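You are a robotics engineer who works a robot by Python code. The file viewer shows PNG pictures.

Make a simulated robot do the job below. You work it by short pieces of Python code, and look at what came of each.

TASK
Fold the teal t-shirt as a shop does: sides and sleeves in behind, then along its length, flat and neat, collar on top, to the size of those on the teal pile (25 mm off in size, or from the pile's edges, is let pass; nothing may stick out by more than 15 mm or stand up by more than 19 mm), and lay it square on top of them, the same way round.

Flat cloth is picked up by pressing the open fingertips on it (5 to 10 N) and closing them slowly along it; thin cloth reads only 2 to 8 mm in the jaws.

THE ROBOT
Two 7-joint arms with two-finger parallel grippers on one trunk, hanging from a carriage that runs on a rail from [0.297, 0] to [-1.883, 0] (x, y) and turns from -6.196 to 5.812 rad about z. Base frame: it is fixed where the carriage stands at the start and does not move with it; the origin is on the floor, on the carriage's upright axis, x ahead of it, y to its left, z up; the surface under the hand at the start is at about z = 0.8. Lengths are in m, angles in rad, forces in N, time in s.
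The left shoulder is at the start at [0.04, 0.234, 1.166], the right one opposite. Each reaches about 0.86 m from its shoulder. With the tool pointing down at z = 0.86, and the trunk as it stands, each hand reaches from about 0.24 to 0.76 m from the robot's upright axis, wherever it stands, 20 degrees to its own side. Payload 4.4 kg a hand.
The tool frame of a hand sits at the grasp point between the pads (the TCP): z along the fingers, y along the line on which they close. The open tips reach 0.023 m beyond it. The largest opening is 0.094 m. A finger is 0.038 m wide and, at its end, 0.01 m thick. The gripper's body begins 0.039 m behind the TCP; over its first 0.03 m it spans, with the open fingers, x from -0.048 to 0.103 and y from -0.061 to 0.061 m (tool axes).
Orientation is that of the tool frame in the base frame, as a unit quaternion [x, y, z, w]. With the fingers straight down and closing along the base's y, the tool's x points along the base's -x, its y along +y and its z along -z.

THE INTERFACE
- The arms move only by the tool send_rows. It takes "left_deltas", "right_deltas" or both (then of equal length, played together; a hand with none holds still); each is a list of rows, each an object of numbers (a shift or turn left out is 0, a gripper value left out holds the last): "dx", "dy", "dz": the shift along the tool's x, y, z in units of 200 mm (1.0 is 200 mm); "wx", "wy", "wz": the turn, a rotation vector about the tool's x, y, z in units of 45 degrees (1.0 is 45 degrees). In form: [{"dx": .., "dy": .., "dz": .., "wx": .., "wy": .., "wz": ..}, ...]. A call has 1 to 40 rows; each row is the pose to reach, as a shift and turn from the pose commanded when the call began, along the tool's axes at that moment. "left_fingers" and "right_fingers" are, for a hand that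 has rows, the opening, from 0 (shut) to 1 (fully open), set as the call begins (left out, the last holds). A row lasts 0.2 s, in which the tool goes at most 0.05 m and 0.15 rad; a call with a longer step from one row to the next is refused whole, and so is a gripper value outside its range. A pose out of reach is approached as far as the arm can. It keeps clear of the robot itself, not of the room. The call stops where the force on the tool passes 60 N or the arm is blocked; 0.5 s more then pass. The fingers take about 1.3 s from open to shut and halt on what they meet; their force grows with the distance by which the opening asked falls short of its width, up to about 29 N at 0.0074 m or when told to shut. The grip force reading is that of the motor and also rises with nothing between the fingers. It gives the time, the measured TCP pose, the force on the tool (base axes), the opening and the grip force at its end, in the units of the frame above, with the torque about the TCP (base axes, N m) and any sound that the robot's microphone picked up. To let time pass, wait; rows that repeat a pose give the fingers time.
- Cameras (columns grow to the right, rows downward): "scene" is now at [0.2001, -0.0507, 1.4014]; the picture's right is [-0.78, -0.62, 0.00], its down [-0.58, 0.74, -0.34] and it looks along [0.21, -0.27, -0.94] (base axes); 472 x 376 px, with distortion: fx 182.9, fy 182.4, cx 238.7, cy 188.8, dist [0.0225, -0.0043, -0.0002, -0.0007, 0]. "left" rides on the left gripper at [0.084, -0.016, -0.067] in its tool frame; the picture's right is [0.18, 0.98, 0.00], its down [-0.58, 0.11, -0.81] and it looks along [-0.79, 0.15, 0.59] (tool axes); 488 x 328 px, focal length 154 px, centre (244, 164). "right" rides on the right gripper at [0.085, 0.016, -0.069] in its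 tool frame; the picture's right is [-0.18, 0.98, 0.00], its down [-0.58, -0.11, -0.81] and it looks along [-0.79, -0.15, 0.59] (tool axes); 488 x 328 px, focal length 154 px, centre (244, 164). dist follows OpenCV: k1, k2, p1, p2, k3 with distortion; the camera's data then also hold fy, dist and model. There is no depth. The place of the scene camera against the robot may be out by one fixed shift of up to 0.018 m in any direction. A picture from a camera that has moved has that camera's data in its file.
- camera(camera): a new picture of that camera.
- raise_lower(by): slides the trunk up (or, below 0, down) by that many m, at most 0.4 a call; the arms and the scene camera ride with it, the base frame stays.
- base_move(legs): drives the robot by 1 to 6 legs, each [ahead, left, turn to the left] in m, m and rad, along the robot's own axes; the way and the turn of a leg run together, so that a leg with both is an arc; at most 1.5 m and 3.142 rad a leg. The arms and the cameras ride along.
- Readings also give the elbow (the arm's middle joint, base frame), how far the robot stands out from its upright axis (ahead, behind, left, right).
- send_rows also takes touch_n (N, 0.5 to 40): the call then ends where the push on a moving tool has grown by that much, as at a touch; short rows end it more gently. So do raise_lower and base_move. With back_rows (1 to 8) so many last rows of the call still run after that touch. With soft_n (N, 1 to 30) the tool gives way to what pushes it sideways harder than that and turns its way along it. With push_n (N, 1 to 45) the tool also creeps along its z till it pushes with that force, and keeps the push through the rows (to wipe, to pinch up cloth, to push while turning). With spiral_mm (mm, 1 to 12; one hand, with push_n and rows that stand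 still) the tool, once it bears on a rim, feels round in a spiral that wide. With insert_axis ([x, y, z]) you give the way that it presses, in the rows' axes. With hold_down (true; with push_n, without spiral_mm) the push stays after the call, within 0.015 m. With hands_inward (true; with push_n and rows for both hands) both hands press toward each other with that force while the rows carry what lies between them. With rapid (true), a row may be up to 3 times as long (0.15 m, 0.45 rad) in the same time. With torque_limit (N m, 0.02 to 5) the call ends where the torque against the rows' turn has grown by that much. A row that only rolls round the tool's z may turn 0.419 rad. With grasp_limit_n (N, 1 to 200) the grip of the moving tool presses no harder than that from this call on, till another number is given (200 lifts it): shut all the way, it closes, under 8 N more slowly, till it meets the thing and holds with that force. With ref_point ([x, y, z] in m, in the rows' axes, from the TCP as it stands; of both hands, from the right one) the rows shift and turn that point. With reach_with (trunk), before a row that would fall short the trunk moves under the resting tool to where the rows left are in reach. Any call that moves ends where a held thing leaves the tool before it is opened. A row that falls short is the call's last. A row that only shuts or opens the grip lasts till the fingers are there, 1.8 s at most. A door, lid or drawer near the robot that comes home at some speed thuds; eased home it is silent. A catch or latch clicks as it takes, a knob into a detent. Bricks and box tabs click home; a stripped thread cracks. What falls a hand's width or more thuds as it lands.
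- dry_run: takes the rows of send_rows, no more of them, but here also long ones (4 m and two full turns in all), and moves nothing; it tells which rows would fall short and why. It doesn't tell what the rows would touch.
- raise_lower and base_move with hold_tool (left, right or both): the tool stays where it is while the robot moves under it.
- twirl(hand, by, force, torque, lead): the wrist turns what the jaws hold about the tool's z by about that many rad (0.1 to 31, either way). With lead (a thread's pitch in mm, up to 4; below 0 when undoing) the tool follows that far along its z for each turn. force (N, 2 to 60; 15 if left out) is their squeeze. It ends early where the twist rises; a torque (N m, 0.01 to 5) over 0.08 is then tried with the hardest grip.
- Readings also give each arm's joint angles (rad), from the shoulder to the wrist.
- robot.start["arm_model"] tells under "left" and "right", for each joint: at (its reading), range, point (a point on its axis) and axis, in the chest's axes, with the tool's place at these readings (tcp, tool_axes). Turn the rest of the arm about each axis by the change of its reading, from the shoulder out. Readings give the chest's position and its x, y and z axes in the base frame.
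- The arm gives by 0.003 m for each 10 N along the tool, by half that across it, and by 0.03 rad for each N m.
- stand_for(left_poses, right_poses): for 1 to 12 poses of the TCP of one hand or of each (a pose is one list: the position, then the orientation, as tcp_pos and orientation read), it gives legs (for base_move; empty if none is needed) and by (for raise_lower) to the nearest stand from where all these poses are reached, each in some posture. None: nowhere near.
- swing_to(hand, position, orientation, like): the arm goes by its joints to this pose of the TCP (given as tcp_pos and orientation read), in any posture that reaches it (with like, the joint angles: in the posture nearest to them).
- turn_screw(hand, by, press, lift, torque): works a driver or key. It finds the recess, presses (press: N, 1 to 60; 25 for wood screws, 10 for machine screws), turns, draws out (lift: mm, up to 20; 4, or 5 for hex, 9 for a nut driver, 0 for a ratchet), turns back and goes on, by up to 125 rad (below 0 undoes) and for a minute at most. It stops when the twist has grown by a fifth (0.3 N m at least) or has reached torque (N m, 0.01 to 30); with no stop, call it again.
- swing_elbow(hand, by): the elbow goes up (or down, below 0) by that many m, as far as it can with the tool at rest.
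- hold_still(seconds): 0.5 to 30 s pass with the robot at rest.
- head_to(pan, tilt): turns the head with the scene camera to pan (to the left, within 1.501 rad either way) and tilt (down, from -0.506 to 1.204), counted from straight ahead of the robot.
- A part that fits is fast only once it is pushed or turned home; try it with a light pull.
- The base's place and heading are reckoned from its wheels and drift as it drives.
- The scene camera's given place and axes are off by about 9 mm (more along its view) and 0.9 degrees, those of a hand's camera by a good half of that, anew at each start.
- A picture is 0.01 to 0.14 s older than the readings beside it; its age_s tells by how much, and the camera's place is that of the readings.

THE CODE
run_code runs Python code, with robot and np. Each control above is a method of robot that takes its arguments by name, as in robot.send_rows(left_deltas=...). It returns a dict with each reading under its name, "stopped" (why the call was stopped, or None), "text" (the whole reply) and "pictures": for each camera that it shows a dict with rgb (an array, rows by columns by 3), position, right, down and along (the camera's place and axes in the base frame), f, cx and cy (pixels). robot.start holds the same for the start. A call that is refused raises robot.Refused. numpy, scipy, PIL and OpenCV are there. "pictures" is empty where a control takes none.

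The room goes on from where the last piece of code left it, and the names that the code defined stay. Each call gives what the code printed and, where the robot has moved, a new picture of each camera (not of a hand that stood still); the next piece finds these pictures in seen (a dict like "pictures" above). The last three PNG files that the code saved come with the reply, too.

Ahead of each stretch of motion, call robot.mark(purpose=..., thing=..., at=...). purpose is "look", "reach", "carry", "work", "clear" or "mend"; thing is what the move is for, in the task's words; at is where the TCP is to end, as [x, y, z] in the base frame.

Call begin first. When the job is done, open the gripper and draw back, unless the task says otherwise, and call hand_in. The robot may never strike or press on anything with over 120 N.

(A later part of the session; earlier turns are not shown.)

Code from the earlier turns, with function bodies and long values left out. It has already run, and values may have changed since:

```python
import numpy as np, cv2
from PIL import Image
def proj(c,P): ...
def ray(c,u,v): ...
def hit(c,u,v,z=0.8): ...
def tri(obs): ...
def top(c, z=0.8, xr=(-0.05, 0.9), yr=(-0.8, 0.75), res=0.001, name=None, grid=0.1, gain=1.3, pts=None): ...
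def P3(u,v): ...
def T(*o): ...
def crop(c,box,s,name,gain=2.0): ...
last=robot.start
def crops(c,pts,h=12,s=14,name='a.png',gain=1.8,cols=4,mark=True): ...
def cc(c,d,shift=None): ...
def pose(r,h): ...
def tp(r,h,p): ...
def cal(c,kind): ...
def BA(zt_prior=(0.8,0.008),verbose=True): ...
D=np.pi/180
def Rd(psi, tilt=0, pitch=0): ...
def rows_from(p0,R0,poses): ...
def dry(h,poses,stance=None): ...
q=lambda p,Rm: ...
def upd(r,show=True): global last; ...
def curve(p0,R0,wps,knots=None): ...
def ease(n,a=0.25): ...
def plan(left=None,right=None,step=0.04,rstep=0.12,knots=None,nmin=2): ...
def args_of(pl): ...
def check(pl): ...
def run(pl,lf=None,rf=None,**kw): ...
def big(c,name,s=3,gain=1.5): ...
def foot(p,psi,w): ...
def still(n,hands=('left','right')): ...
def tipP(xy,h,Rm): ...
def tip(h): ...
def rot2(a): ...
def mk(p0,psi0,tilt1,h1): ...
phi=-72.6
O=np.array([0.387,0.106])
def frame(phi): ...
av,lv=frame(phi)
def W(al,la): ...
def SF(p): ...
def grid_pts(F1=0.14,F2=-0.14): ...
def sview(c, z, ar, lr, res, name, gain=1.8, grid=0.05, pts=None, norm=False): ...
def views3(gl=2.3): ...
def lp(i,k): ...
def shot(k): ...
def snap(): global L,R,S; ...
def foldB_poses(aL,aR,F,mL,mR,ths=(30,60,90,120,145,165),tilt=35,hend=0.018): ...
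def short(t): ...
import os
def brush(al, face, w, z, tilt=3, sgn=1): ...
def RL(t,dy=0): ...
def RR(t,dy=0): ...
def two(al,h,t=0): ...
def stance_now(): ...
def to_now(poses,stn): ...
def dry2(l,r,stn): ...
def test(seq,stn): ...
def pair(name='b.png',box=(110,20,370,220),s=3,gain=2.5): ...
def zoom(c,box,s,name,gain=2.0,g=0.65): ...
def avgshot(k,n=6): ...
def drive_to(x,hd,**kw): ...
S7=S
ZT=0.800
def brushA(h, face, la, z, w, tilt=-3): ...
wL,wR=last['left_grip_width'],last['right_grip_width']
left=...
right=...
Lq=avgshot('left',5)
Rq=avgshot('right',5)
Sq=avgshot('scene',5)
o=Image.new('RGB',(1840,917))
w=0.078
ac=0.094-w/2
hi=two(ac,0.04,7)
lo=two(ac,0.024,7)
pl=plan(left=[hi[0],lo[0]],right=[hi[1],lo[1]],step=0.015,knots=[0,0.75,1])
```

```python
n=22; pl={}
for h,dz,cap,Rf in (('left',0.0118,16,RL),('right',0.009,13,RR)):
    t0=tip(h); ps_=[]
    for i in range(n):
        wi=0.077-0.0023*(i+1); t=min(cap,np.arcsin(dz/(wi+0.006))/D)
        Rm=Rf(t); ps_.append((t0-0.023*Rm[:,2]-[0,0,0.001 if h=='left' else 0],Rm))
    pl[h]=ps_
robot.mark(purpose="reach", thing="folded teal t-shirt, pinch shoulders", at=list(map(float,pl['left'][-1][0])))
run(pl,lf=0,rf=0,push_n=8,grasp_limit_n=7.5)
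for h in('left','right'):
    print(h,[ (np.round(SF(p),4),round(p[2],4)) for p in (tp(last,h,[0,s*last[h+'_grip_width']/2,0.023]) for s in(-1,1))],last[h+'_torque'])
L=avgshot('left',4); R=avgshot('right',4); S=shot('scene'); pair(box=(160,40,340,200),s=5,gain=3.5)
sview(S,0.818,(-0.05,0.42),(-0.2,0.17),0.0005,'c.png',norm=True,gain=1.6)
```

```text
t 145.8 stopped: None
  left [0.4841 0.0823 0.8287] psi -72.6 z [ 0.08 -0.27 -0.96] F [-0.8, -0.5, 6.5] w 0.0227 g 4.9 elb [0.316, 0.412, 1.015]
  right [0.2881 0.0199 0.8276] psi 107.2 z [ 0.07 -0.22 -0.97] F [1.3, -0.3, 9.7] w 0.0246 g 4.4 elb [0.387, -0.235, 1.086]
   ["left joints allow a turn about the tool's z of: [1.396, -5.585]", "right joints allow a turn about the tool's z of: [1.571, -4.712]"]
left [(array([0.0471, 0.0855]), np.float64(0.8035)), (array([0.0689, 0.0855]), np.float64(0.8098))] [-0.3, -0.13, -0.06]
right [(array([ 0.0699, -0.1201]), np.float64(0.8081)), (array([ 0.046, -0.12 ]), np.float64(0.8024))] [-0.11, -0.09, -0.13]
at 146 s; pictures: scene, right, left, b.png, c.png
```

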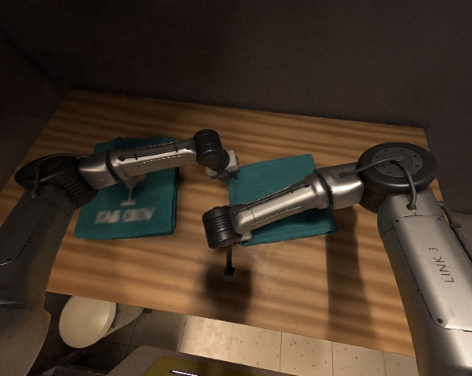

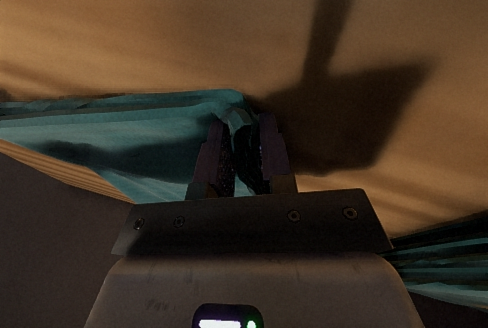

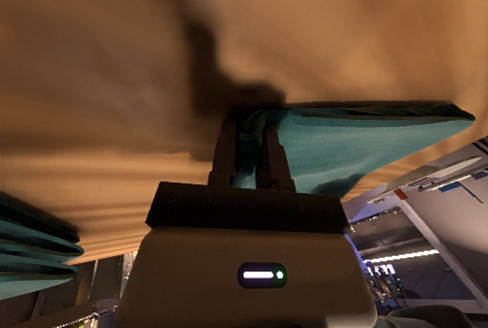

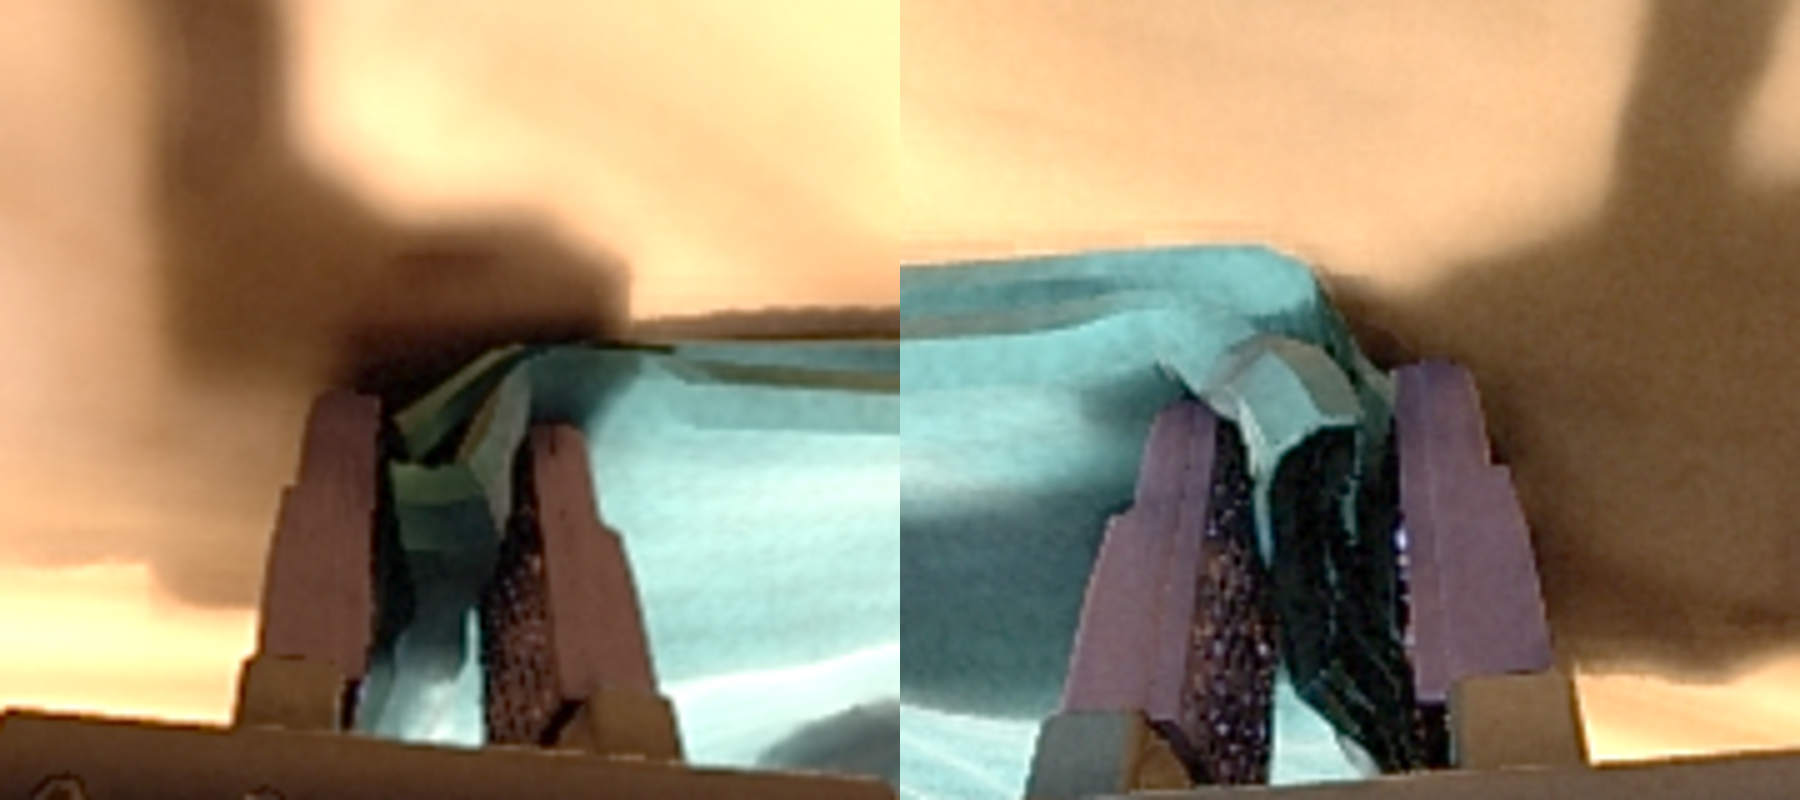

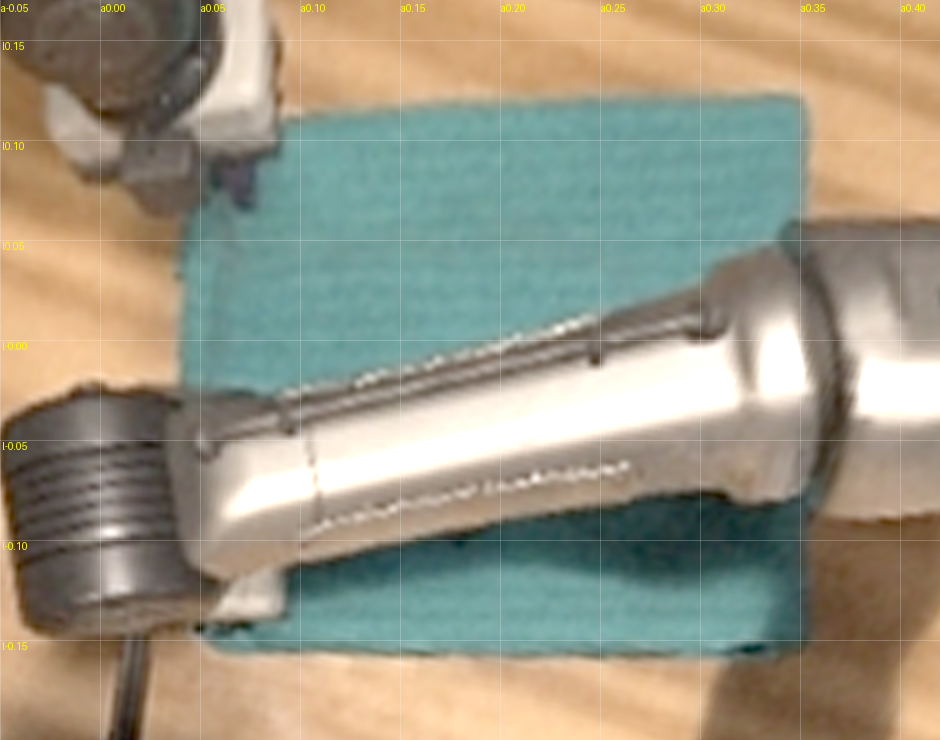

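```python
yL,yR=0.0855,-0.120
a=two(0.062,0.04,10); b=two(0.075,0.12,0)
pl=plan(left=[a[0],b[0]],right=[a[1],b[1]],step=0.018)
pl={h:[pose(last,h)]*2+pl[h] for h in pl}
robot.mark(purpose="carry", thing="folded teal t-shirt", at=list(map(float,b[0][0])))
if check(pl): run(pl,lf=0,rf=0,grasp_limit_n=200)
L=avgshot('left',4); R=avgshot('right',4); S=shot('scene'); pair(box=(100,0,400,210),s=3,gain=3)
Q=np.array([0.582,0.4265]); pa=12.4; uv_,vv_=frame(pa); DY=pa-phi
vL,vR=0.105,-0.1005
def PW(u,v): return Q+u*uv_+v*vv_
def lay(u,z,t,dv=0): return tipP(PW(u,vL+dv),z-ZT,RL(-t,DY)),tipP(PW(u,vR+dv),z-ZT,RR(-t,DY))
def tst(seq,stn): print(stn,dry2([s[0] for s in seq],[s[1] for s in seq],stn))
for stn in [(-0.02,30,0),(-0.02,30,0.1),(0.0,35,0.1),(-0.02,30,0.15)]:
    tst([lay(-0.36,1.175,10),lay(-0.3,1.09,18),lay(-0.22,1.01,25)],stn)
for stn in [(0.13,33,0),(0.13,33,0.1),(0.15,35,0.1),(0.17,35,0.15)]:
    tst([lay(-0.22,1.01,25),lay(-0.07,0.885,34),lay(-0.09,0.88,0),lay(0.05,0.88,0)],stn)
```

```text
11 rows: every row is in reach
t 149.1 stopped: None
  left [0.4899 0.0592 0.9396] psi -72.8 z [ 0.  0. -1.] F [-0.9, 1.2, -2.3] w 0.009 g 27.8 elb [0.366, 0.361, 1.084]
  right [ 0.2937 -0.0019  0.9399] psi 107.5 z [-0.  0. -1.] F [1.2, -0.9, -3.1] w 0.0083 g 21.0 elb [0.386, -0.313, 1.145]
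   ["left joints allow a turn about the tool's z of: [1.396, -4.712]", "right joints allow a turn about the tool's z of: [1.396, -4.538]"]
(-0.02, 30, 0) every row is in reach
(-0.02, 30, 0.1) every row is in reach
(0.0, 35, 0.1) every row is in reach
(-0.02, 30, 0.15) every row is in reach
(0.13, 33, 0) every row is in reach
(0.13, 33, 0.1) every row is in reach
(0.15, 35, 0.1) every row is in reach
(0.17, 35, 0.15) every row is in reach
at 150 s; pictures: scene, right, left, b.png
```

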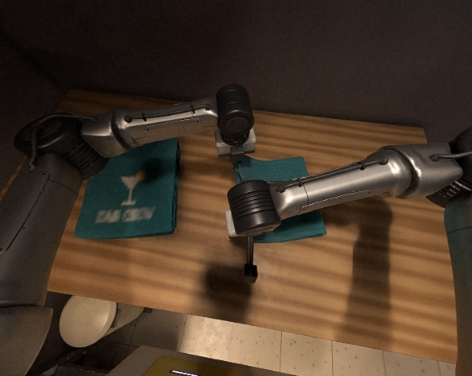

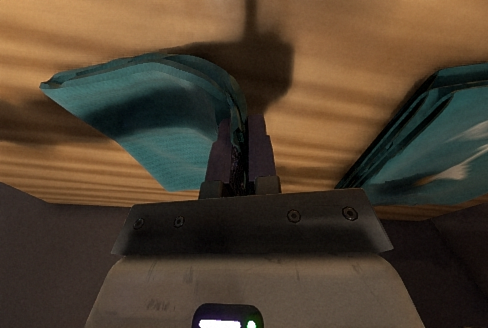

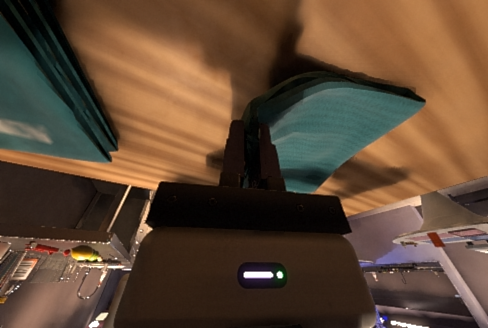

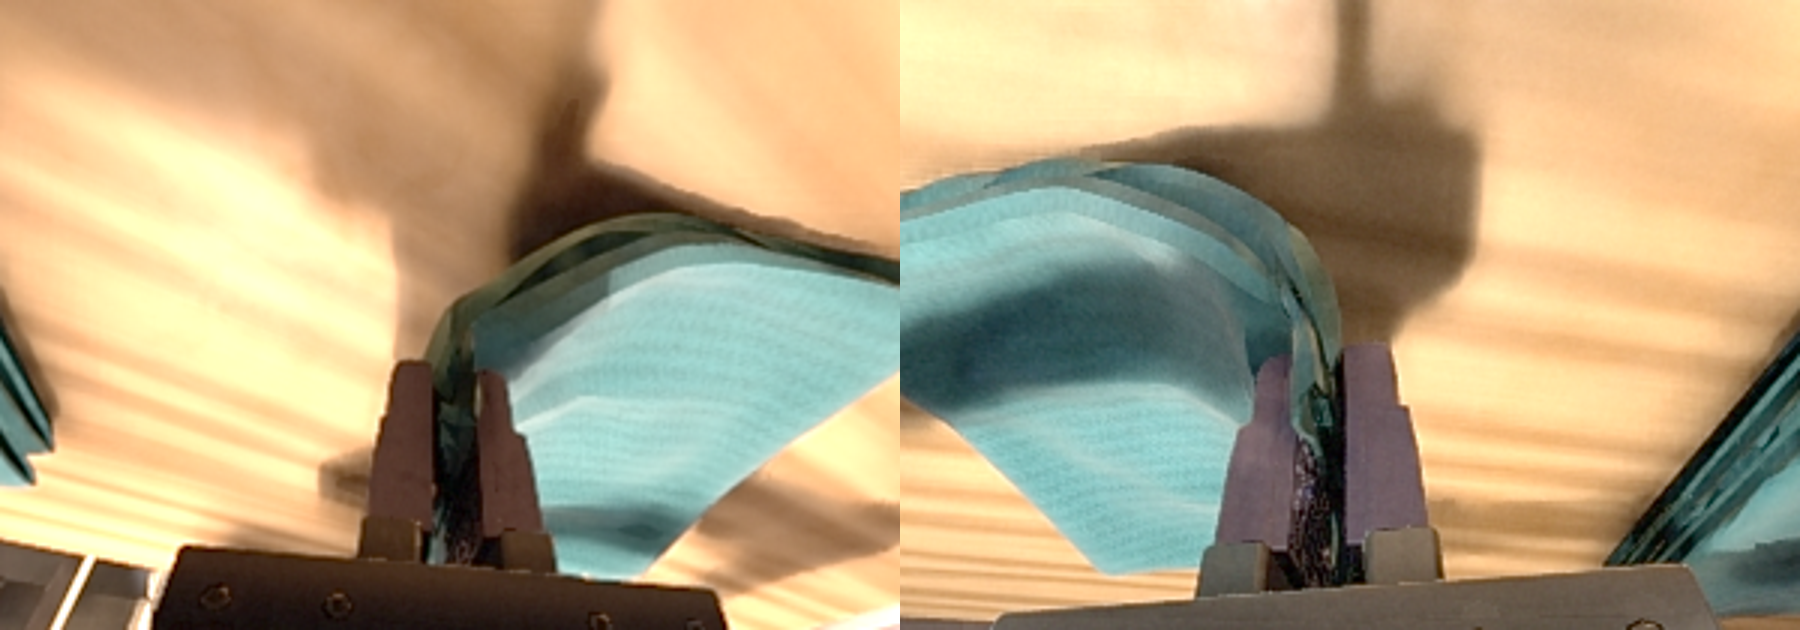

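```python
seq=[lay(-0.355,1.175,18),lay(-0.35,1.14,18),lay(-0.3,1.09,20),lay(-0.22,1.01,25),lay(-0.065,0.885,32),lay(-0.09,0.88,0),lay(0.04,0.88,0)]
for stn in [(0.06,33,0.1),(0.09,33,0.1),(0.11,33,0.1),(0.13,33,0.1),(0.06,33,0.03),(0.09,33,0.03),(0.11,35,0.15),(0.1,28,0.1),(0.1,38,0.1)]:
    tst(seq,stn)
```

```text
(0.06, 33, 0.1) left  row 5, 6, 7 (row 5: the arm is stretched; short by 0.034 m and 0.017 rad; no clear posture reaches the last pose from here)
(0.09, 33, 0.1) left  row 5, 7 (row 5: the arm is stretched; short by 0.009 m and 0.0 rad; the last pose is in reach with the trunk moved by -0.05 m)
(0.11, 33, 0.1) every row is in reach
(0.13, 33, 0.1) every row is in reach
(0.06, 33, 0.03) left  row 5, 7 (row 5: the arm is stretched; short by 0.016 m and 0.017 rad; no clear posture reaches the last pose from here; it does with the tool turned by [-0.192, -0.489, 0.0] rad about the base axes)
(0.09, 33, 0.03) every row is in reach
(0.11, 35, 0.15) left  row 5, 7 (row 5: the arm is stretched; short by 0.017 m and 0.017 rad; the last pose is in reach with the trunk moved by -0.05 m)
(0.1, 28, 0.1) every row is in reach
(0.1, 38, 0.1) left  row 5, 7 (row 5: the arm is stretched; short by 0.02 m and 0.017 rad; the last pose is in reach with the trunk moved by -0.1 m)
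at 150 s; pictures: scene
```

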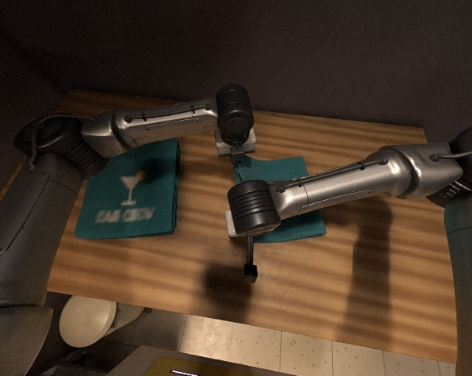

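```python
robot.mark(purpose="carry", thing="folded teal t-shirt to the pile", at=list(map(float,lay(-0.36,1.175,16)[0][0])))
upd(robot.raise_lower(by=0.1))
stn=(0.11,30)
goal=[to_now([p],stn)[0] for p in lay(-0.365,1.18,16)]
tl0,tr0=tip('left'),tip('right'); c0=(tl0+tr0)/2; half=(tl0-tr0)[:2]/2
gt=[g[0]+0.023*g[1][:,2] for g in goal]; c1=(gt[0]+gt[1])/2
dyaw=DY-(stn[1]-stance_now()[1])
def sm(x): x=np.clip(x,0,1); return x*x*(3-2*x)
def mkc(sg,Rf):
    def f(s):
        up=sm(s/0.5); go=sm((s-0.25)/0.75)
        c=c0[:2]+(c1-c0)[:2]*go; z=c0[2]+(c1[2]-c0[2])*up
        return tipP(c+sg*rot2(dyaw*go*D)@half,z-ZT,Rf(-16*go,dyaw*go))
    return f
pl=plan(left=mkc(1,RL),right=mkc(-1,RR),step=0.034)
if check(pl):
    run(pl)
    snap(); Lc,Rc,Sc=L,R,S
    big(S,'a.png',3,2); pair(box=(0,0,488,220),s=2)
```

```text
t 151.7 stopped: None
  left [0.4893 0.0595 1.0378] psi -72.8 z [ 0.  0. -1.] F [-0.8, 0.7, -0.5] w 0.009 g 27.3 elb [0.365, 0.362, 1.185]
  right [ 0.2937 -0.0023  1.0384] psi 107.5 z [-0.  0. -1.] F [-0.4, -1.6, -1.2] w 0.0083 g 21.1 elb [0.386, -0.313, 1.244]
27 rows: every row is in reach
t 157.6 stopped: None
  left [0.2937 0.3396 1.2043] psi -17.9 z [-0.27  0.08 -0.96] F [1.1, -1.9, -0.9] w 0.0083 g 25.5 elb [0.148, 0.587, 1.302]
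  right [0.2307 0.1447 1.203 ] psi 162.0 z [-0.26  0.09 -0.96] F [0.6, -2.7, 0.0] w 0.0082 g 21.0 elb [0.388, -0.168, 1.294]
   ["left joints allow a turn about the tool's z of: [2.269, -3.84]", "right joints allow a turn about the tool's z of: [2.967, -3.84]"]
at 158 s; pictures: scene, right, left, a.png, b.png
```

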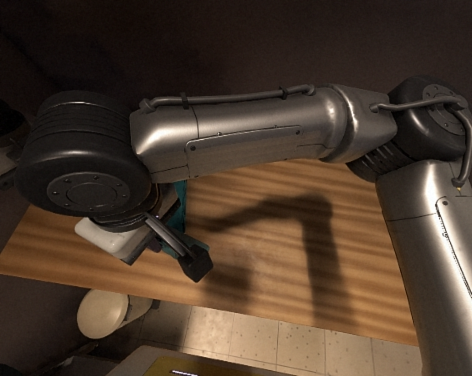

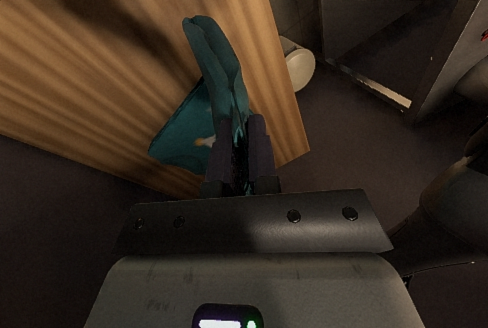

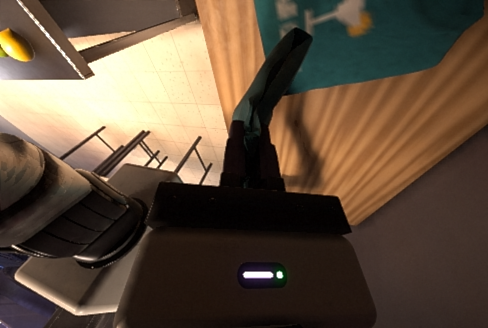

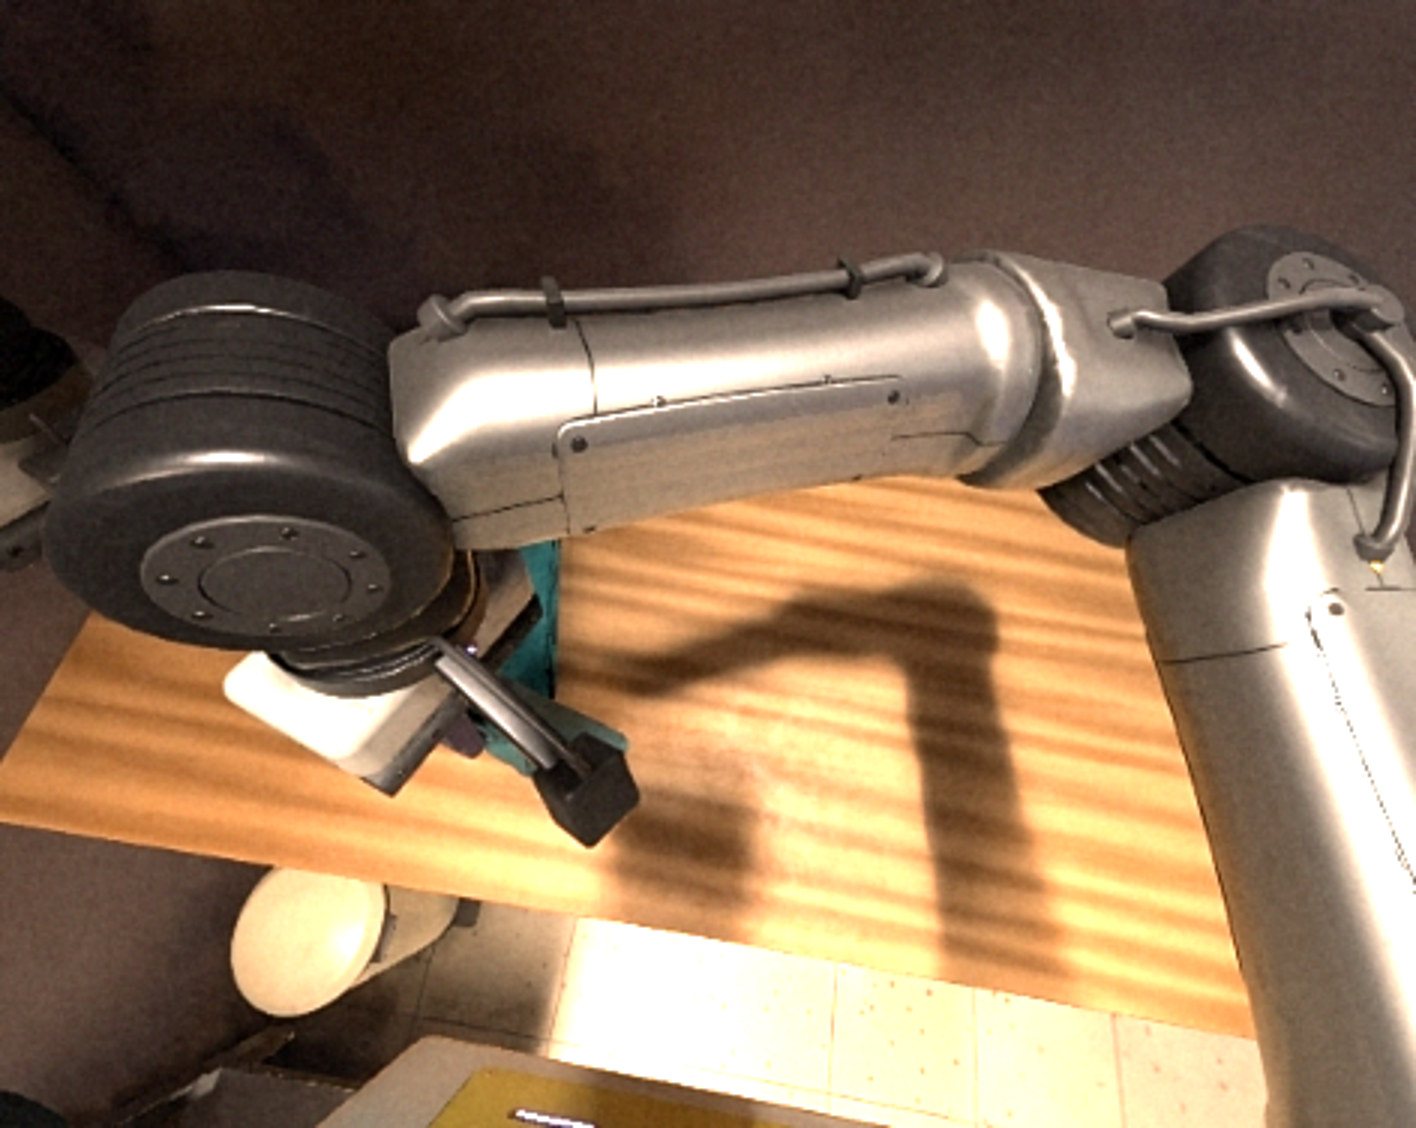

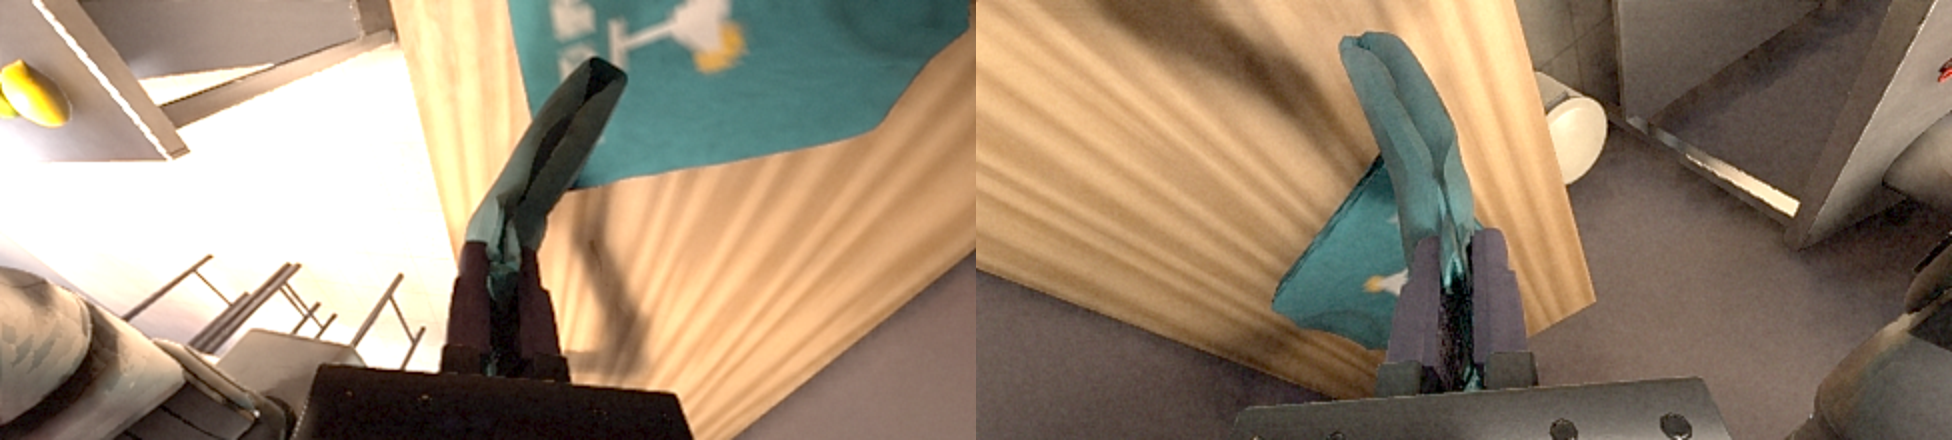

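```python
robot.mark(purpose="carry", thing="folded teal t-shirt to the pile", at=list(map(float,lay(-0.365,1.18,16)[0][0])))
drive_to(0.11,30)
O_s,av_s,lv_s=O.copy(),av.copy(),lv.copy()
O,av,lv=Q.copy(),uv_.copy(),vv_.copy()   # from here the view frame is the pile's: along = toward its collar
print(SF(tip('left')),tip('left')[2],SF(tip('right')),tip('right')[2])
L=avgshot('left',3); R=avgshot('right',3); S=shot('scene')
pp=[W(u,v) for u in(-0.357,-0.18,-0.03) for v in(-0.136,0.136)]+[W(0,0.076),W(0,-0.076)]
sview(L,0.845,(-0.5,0.08),(-0.22,0.22),0.0006,'a.png',norm=True,gain=1.6,pts=pp)
sview(R,0.845,(-0.5,0.08),(-0.22,0.22),0.0006,'b.png',norm=True,gain=1.6,pts=pp)
big(S,'c.png',2,2)
```

```text
t 160.0 stopped: None
  left [0.2088 0.4509 1.2045] psi 12.6 z [-0.27 -0.06 -0.96] F [0.5, 0.6, -0.3] w 0.0083 g 26.1 elb [-0.042, 0.591, 1.302]
  right [0.2522 0.2505 1.2031] psi -167.9 z [-0.27 -0.06 -0.96] F [1.6, -0.3, -1.4] w 0.0082 g 20.6 elb [0.546, 0.059, 1.293]
stance (0.1088, np.float64(29.892693363770075))
[-0.36567469  0.10387766] 1.1824144096424074 [-0.36624809 -0.10101869] 1.1809934899398715
at 161 s; pictures: scene, right, left, a.png, b.png, c.png
```

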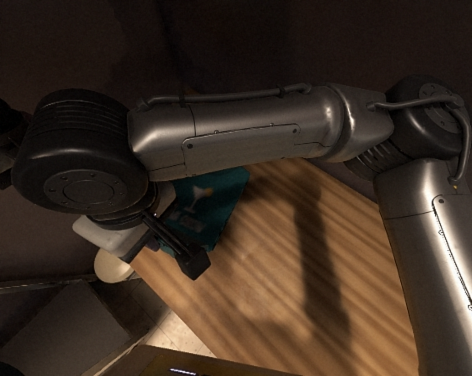

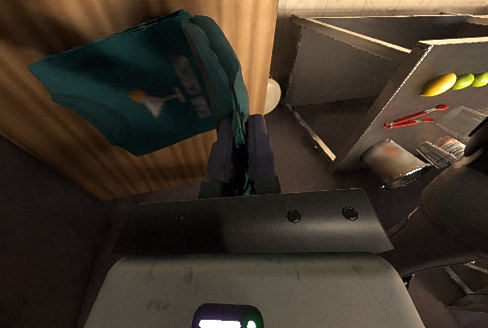

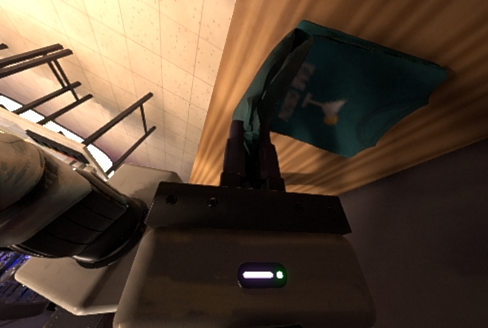

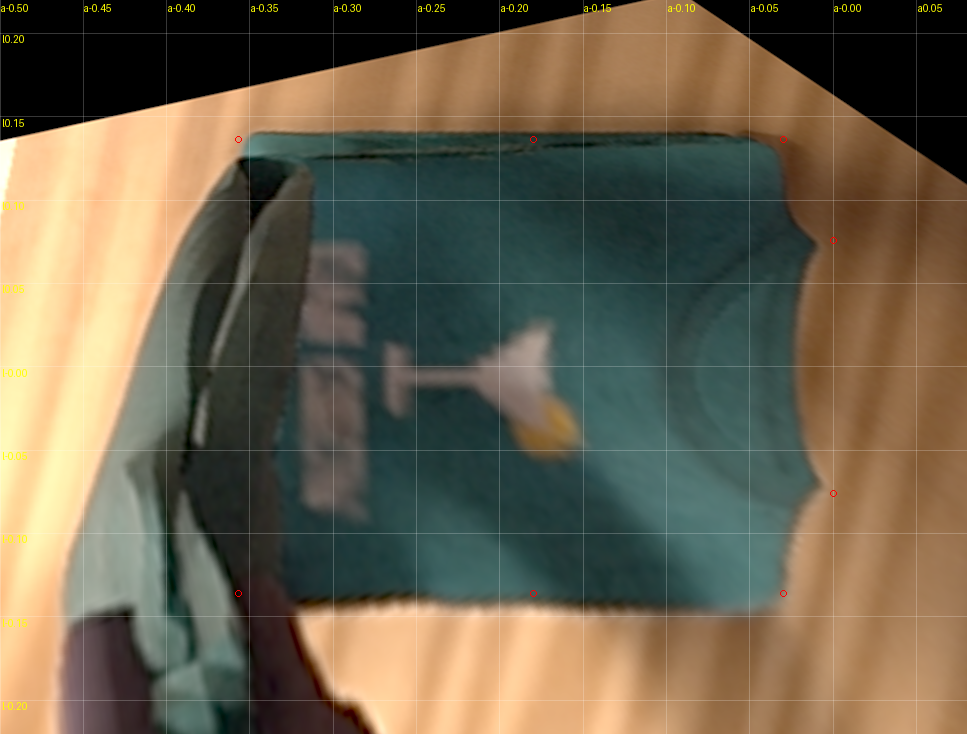

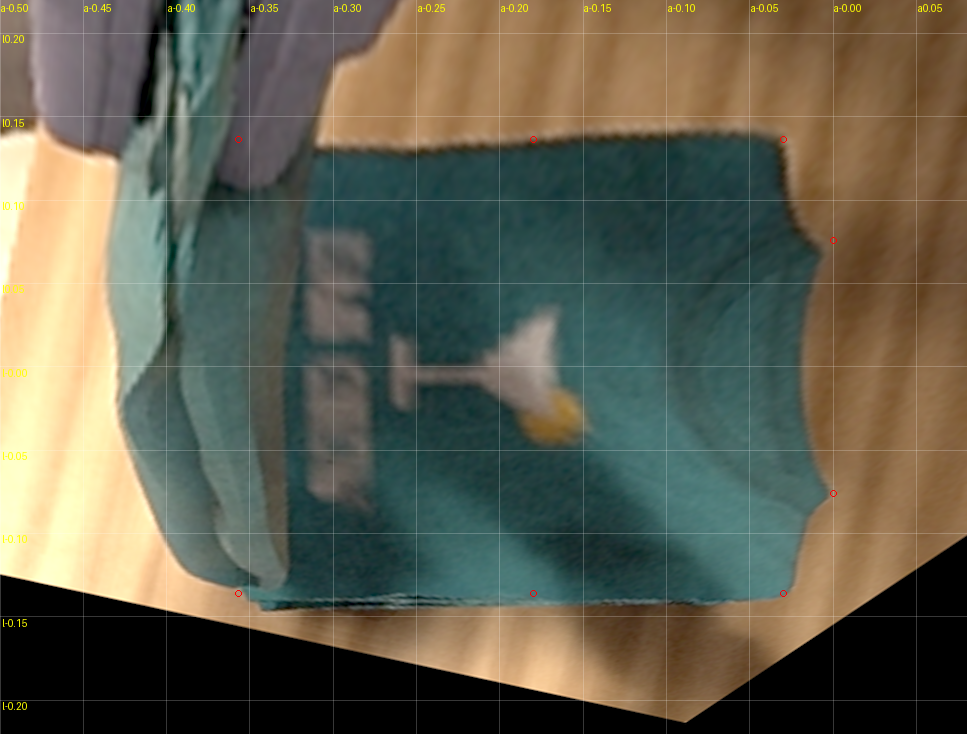

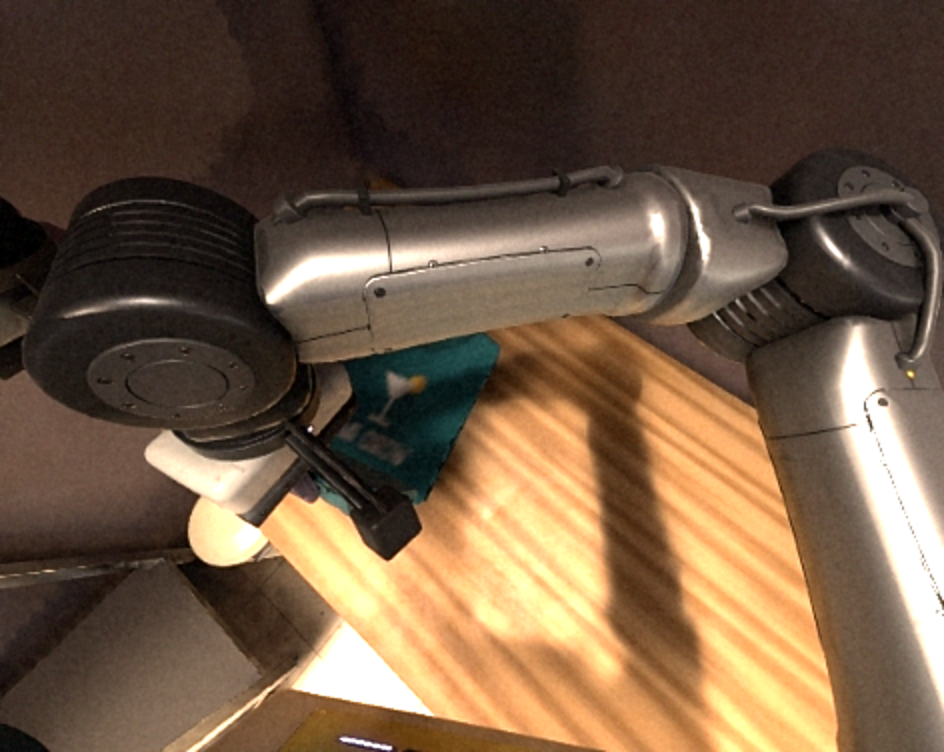

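```python
dv=-0.003
seq=[lay(-0.376,1.155,16,dv),lay(-0.345,1.125,18,dv),lay(-0.29,1.075,21,dv),lay(-0.235,1.022,24,dv)]
pl=plan(left=[s[0] for s in seq],right=[s[1] for s in seq],step=0.018)
robot.mark(purpose="carry", thing="folded teal t-shirt onto the pile", at=list(map(float,lay(-0.078,0.88,32)[0][0])))
if check(pl): run(pl)
print(SF(tip('left')),tip('left')[2],SF(tip('right')),tip('right')[2])
L=avgshot('left',3); R=avgshot('right',3); S=avgshot('scene',3)
pair('a.png',box=(0,0,488,220),s=2,gain=3)
sview(S,0.855,(-0.45,0.05),(-0.2,0.2),0.0005,'b.png',norm=True,gain=1.8,pts=pp)
def duo(z,ar,name,res=0.0005,lr=(-0.2,0.2)):
    ims=[]
    for c in (L,R):
        sview(c,z,ar,lr,res,'t.png',norm=True,gain=1.8,pts=pp); ims.append(Image.open('t.png').copy())
    os.remove('t.png'); o=Image.new('RGB',(ims[0].width*2+6,ims[0].height)); o.paste(ims[0],(0,0)); o.paste(ims[1],(ims[0].width+6,0)); o.save(name)
duo(0.855,(-0.43,0.0),'c.png')
```

```text
19 rows: every row is in reach
t 165.0 stopped: None
  left [0.3401 0.4775 1.0429] psi 12.4 z [-0.4  -0.08 -0.91] F [0.1, -0.9, -0.8] w 0.0083 g 26.0 elb [0.099, 0.591, 1.251]
  right [0.3837 0.2765 1.0426] psi -167.6 z [-0.39 -0.09 -0.92] F [0.1, -0.8, -0.9] w 0.0082 g 20.3 elb [0.582, -0.007, 1.182]
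   ["left joints allow a turn about the tool's z of: [1.92, -4.014]", "right joints allow a turn about the tool's z of: [2.793, -3.316]"]
[-0.23461543  0.10183995] 1.0218686320901065 [-0.23508426 -0.10397993] 1.0215201734177481
at 165 s; pictures: scene, right, left, a.png, b.png, c.png
```

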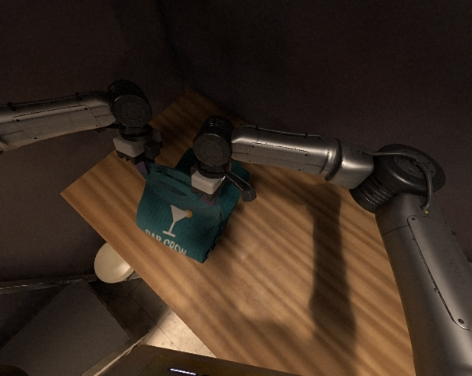

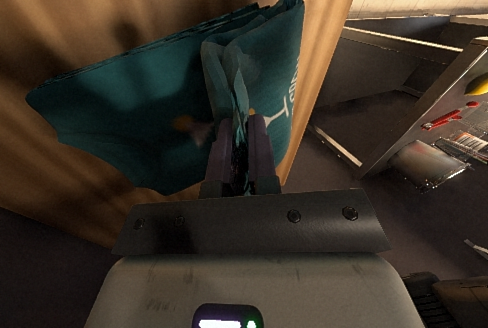

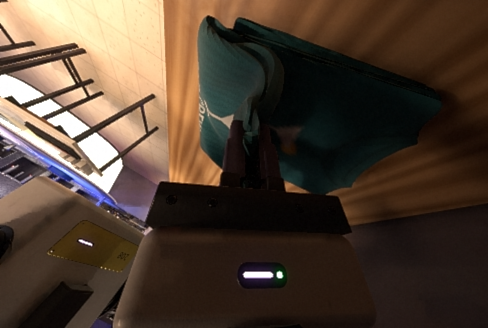

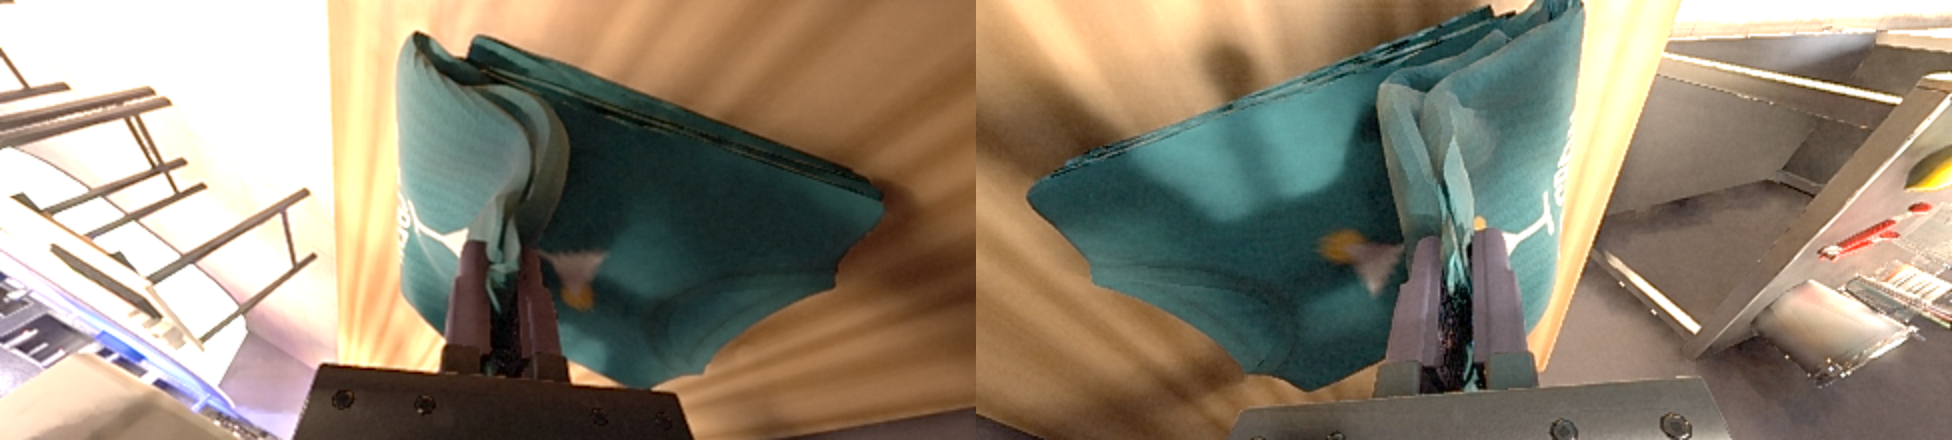

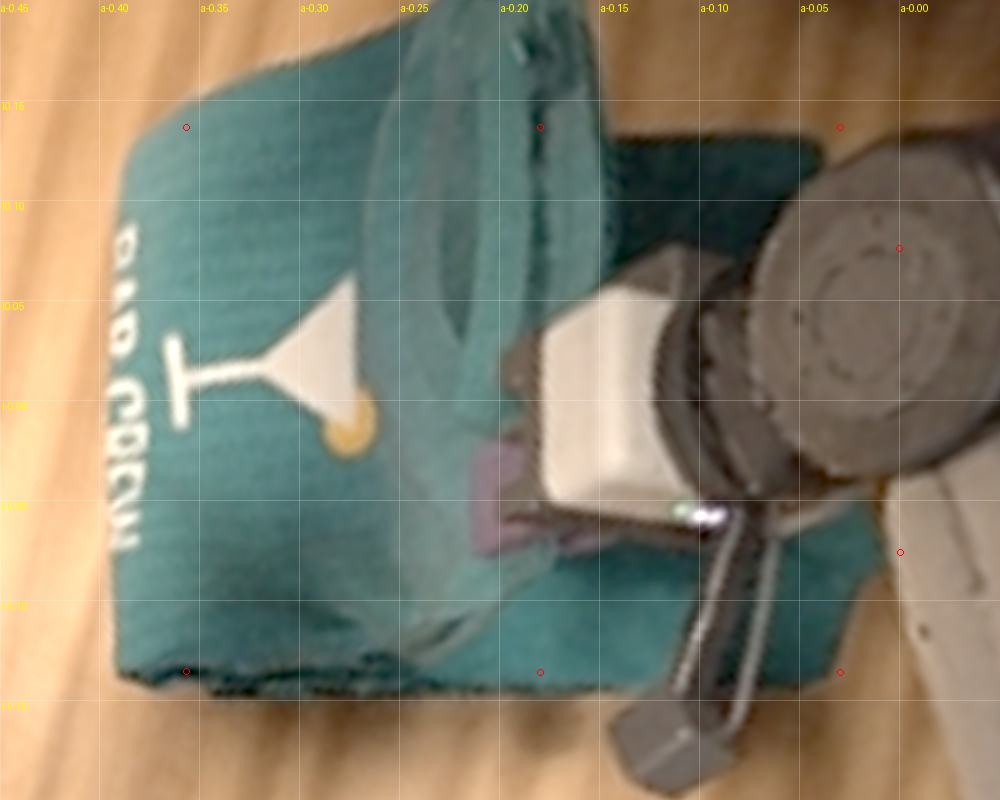

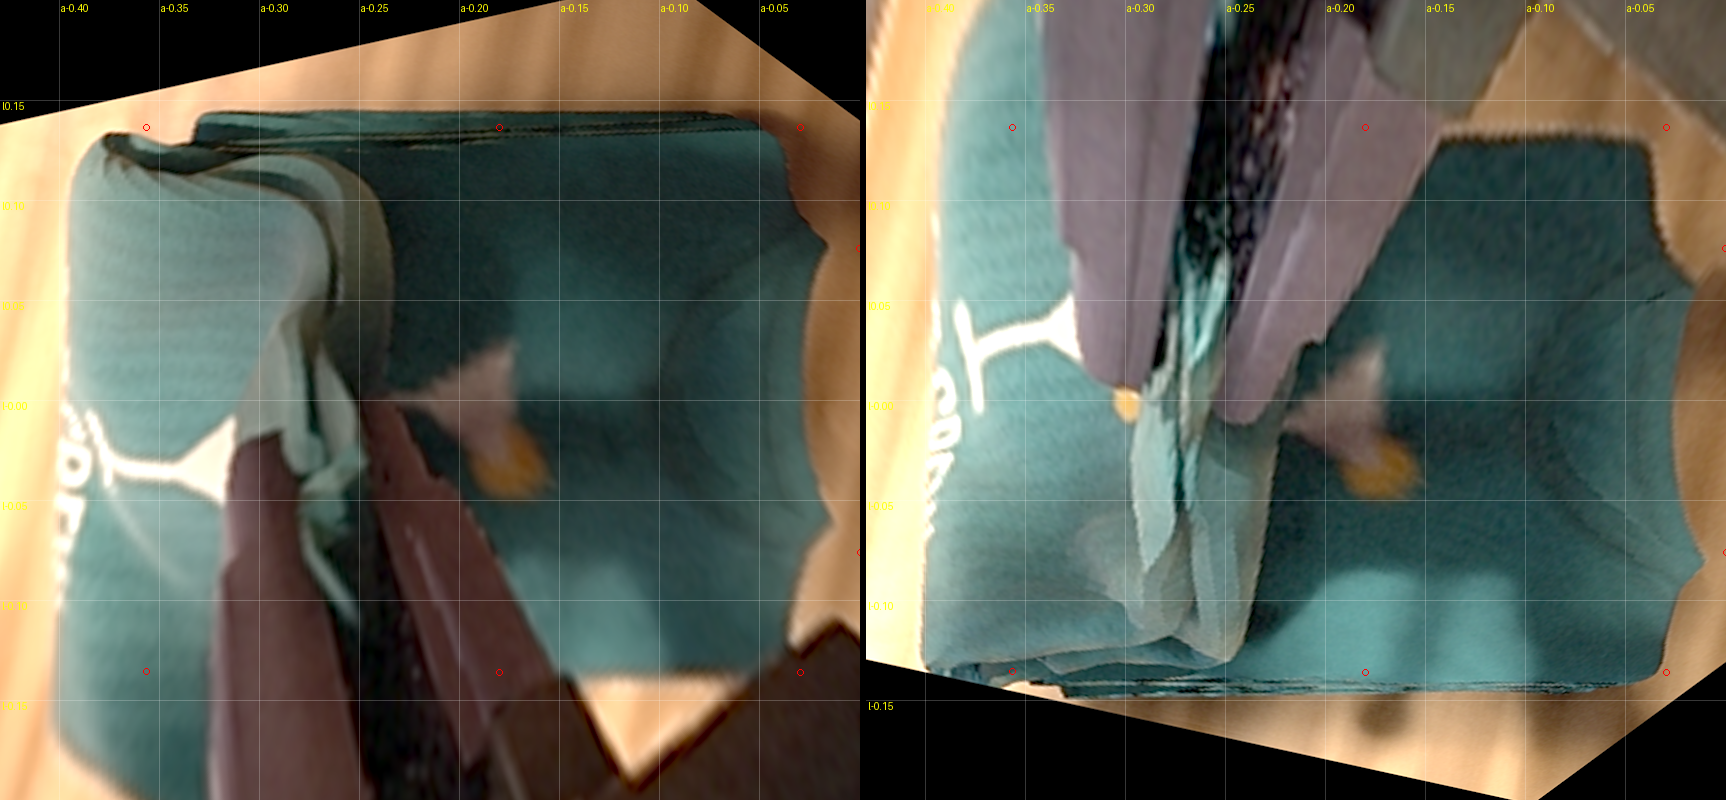

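```python
dv=-0.002
seq=[lay(-0.175,1.015,26,dv),lay(-0.125,0.975,29,dv),lay(-0.098,0.925,31,dv)]
pl=plan(left=[s[0] for s in seq],right=[s[1] for s in seq],step=0.015)
if check(pl): run(pl)
print(SF(tip('left')),tip('left')[2],SF(tip('right')),tip('right')[2])
L=avgshot('left',3); R=avgshot('right',3); S=avgshot('scene',3)
pair('a.png',box=(0,0,488,220),s=2,gain=3)
sview(S,0.86,(-0.45,0.05),(-0.2,0.2),0.0005,'b.png',norm=True,gain=1.8,pts=pp)
duo(0.855,(-0.43,0.03),'c.png')
```

```text
18 rows: every row is in reach
t 169.3 stopped: None
  left [0.4754 0.5081 0.944 ] psi 12.2 z [-0.51 -0.11 -0.86] F [-0.4, 1.4, 2.0] w 0.0082 g 25.0 elb [0.249, 0.516, 1.191]
  right [0.5196 0.3083 0.9445] psi -167.6 z [-0.51 -0.11 -0.85] F [1.4, -1.9, -2.5] w 0.0082 g 20.2 elb [0.558, 0.007, 1.139]
   ["left joints allow a turn about the tool's z of: [1.571, -4.363]", "right joints allow a turn about the tool's z of: [3.316, -2.618]"]
[-0.0985137   0.10250529] 0.9243317729057762 [-0.09825858 -0.10203607] 0.9248374732145889
at 169 s; pictures: scene, right, left, a.png, b.png, c.png
```

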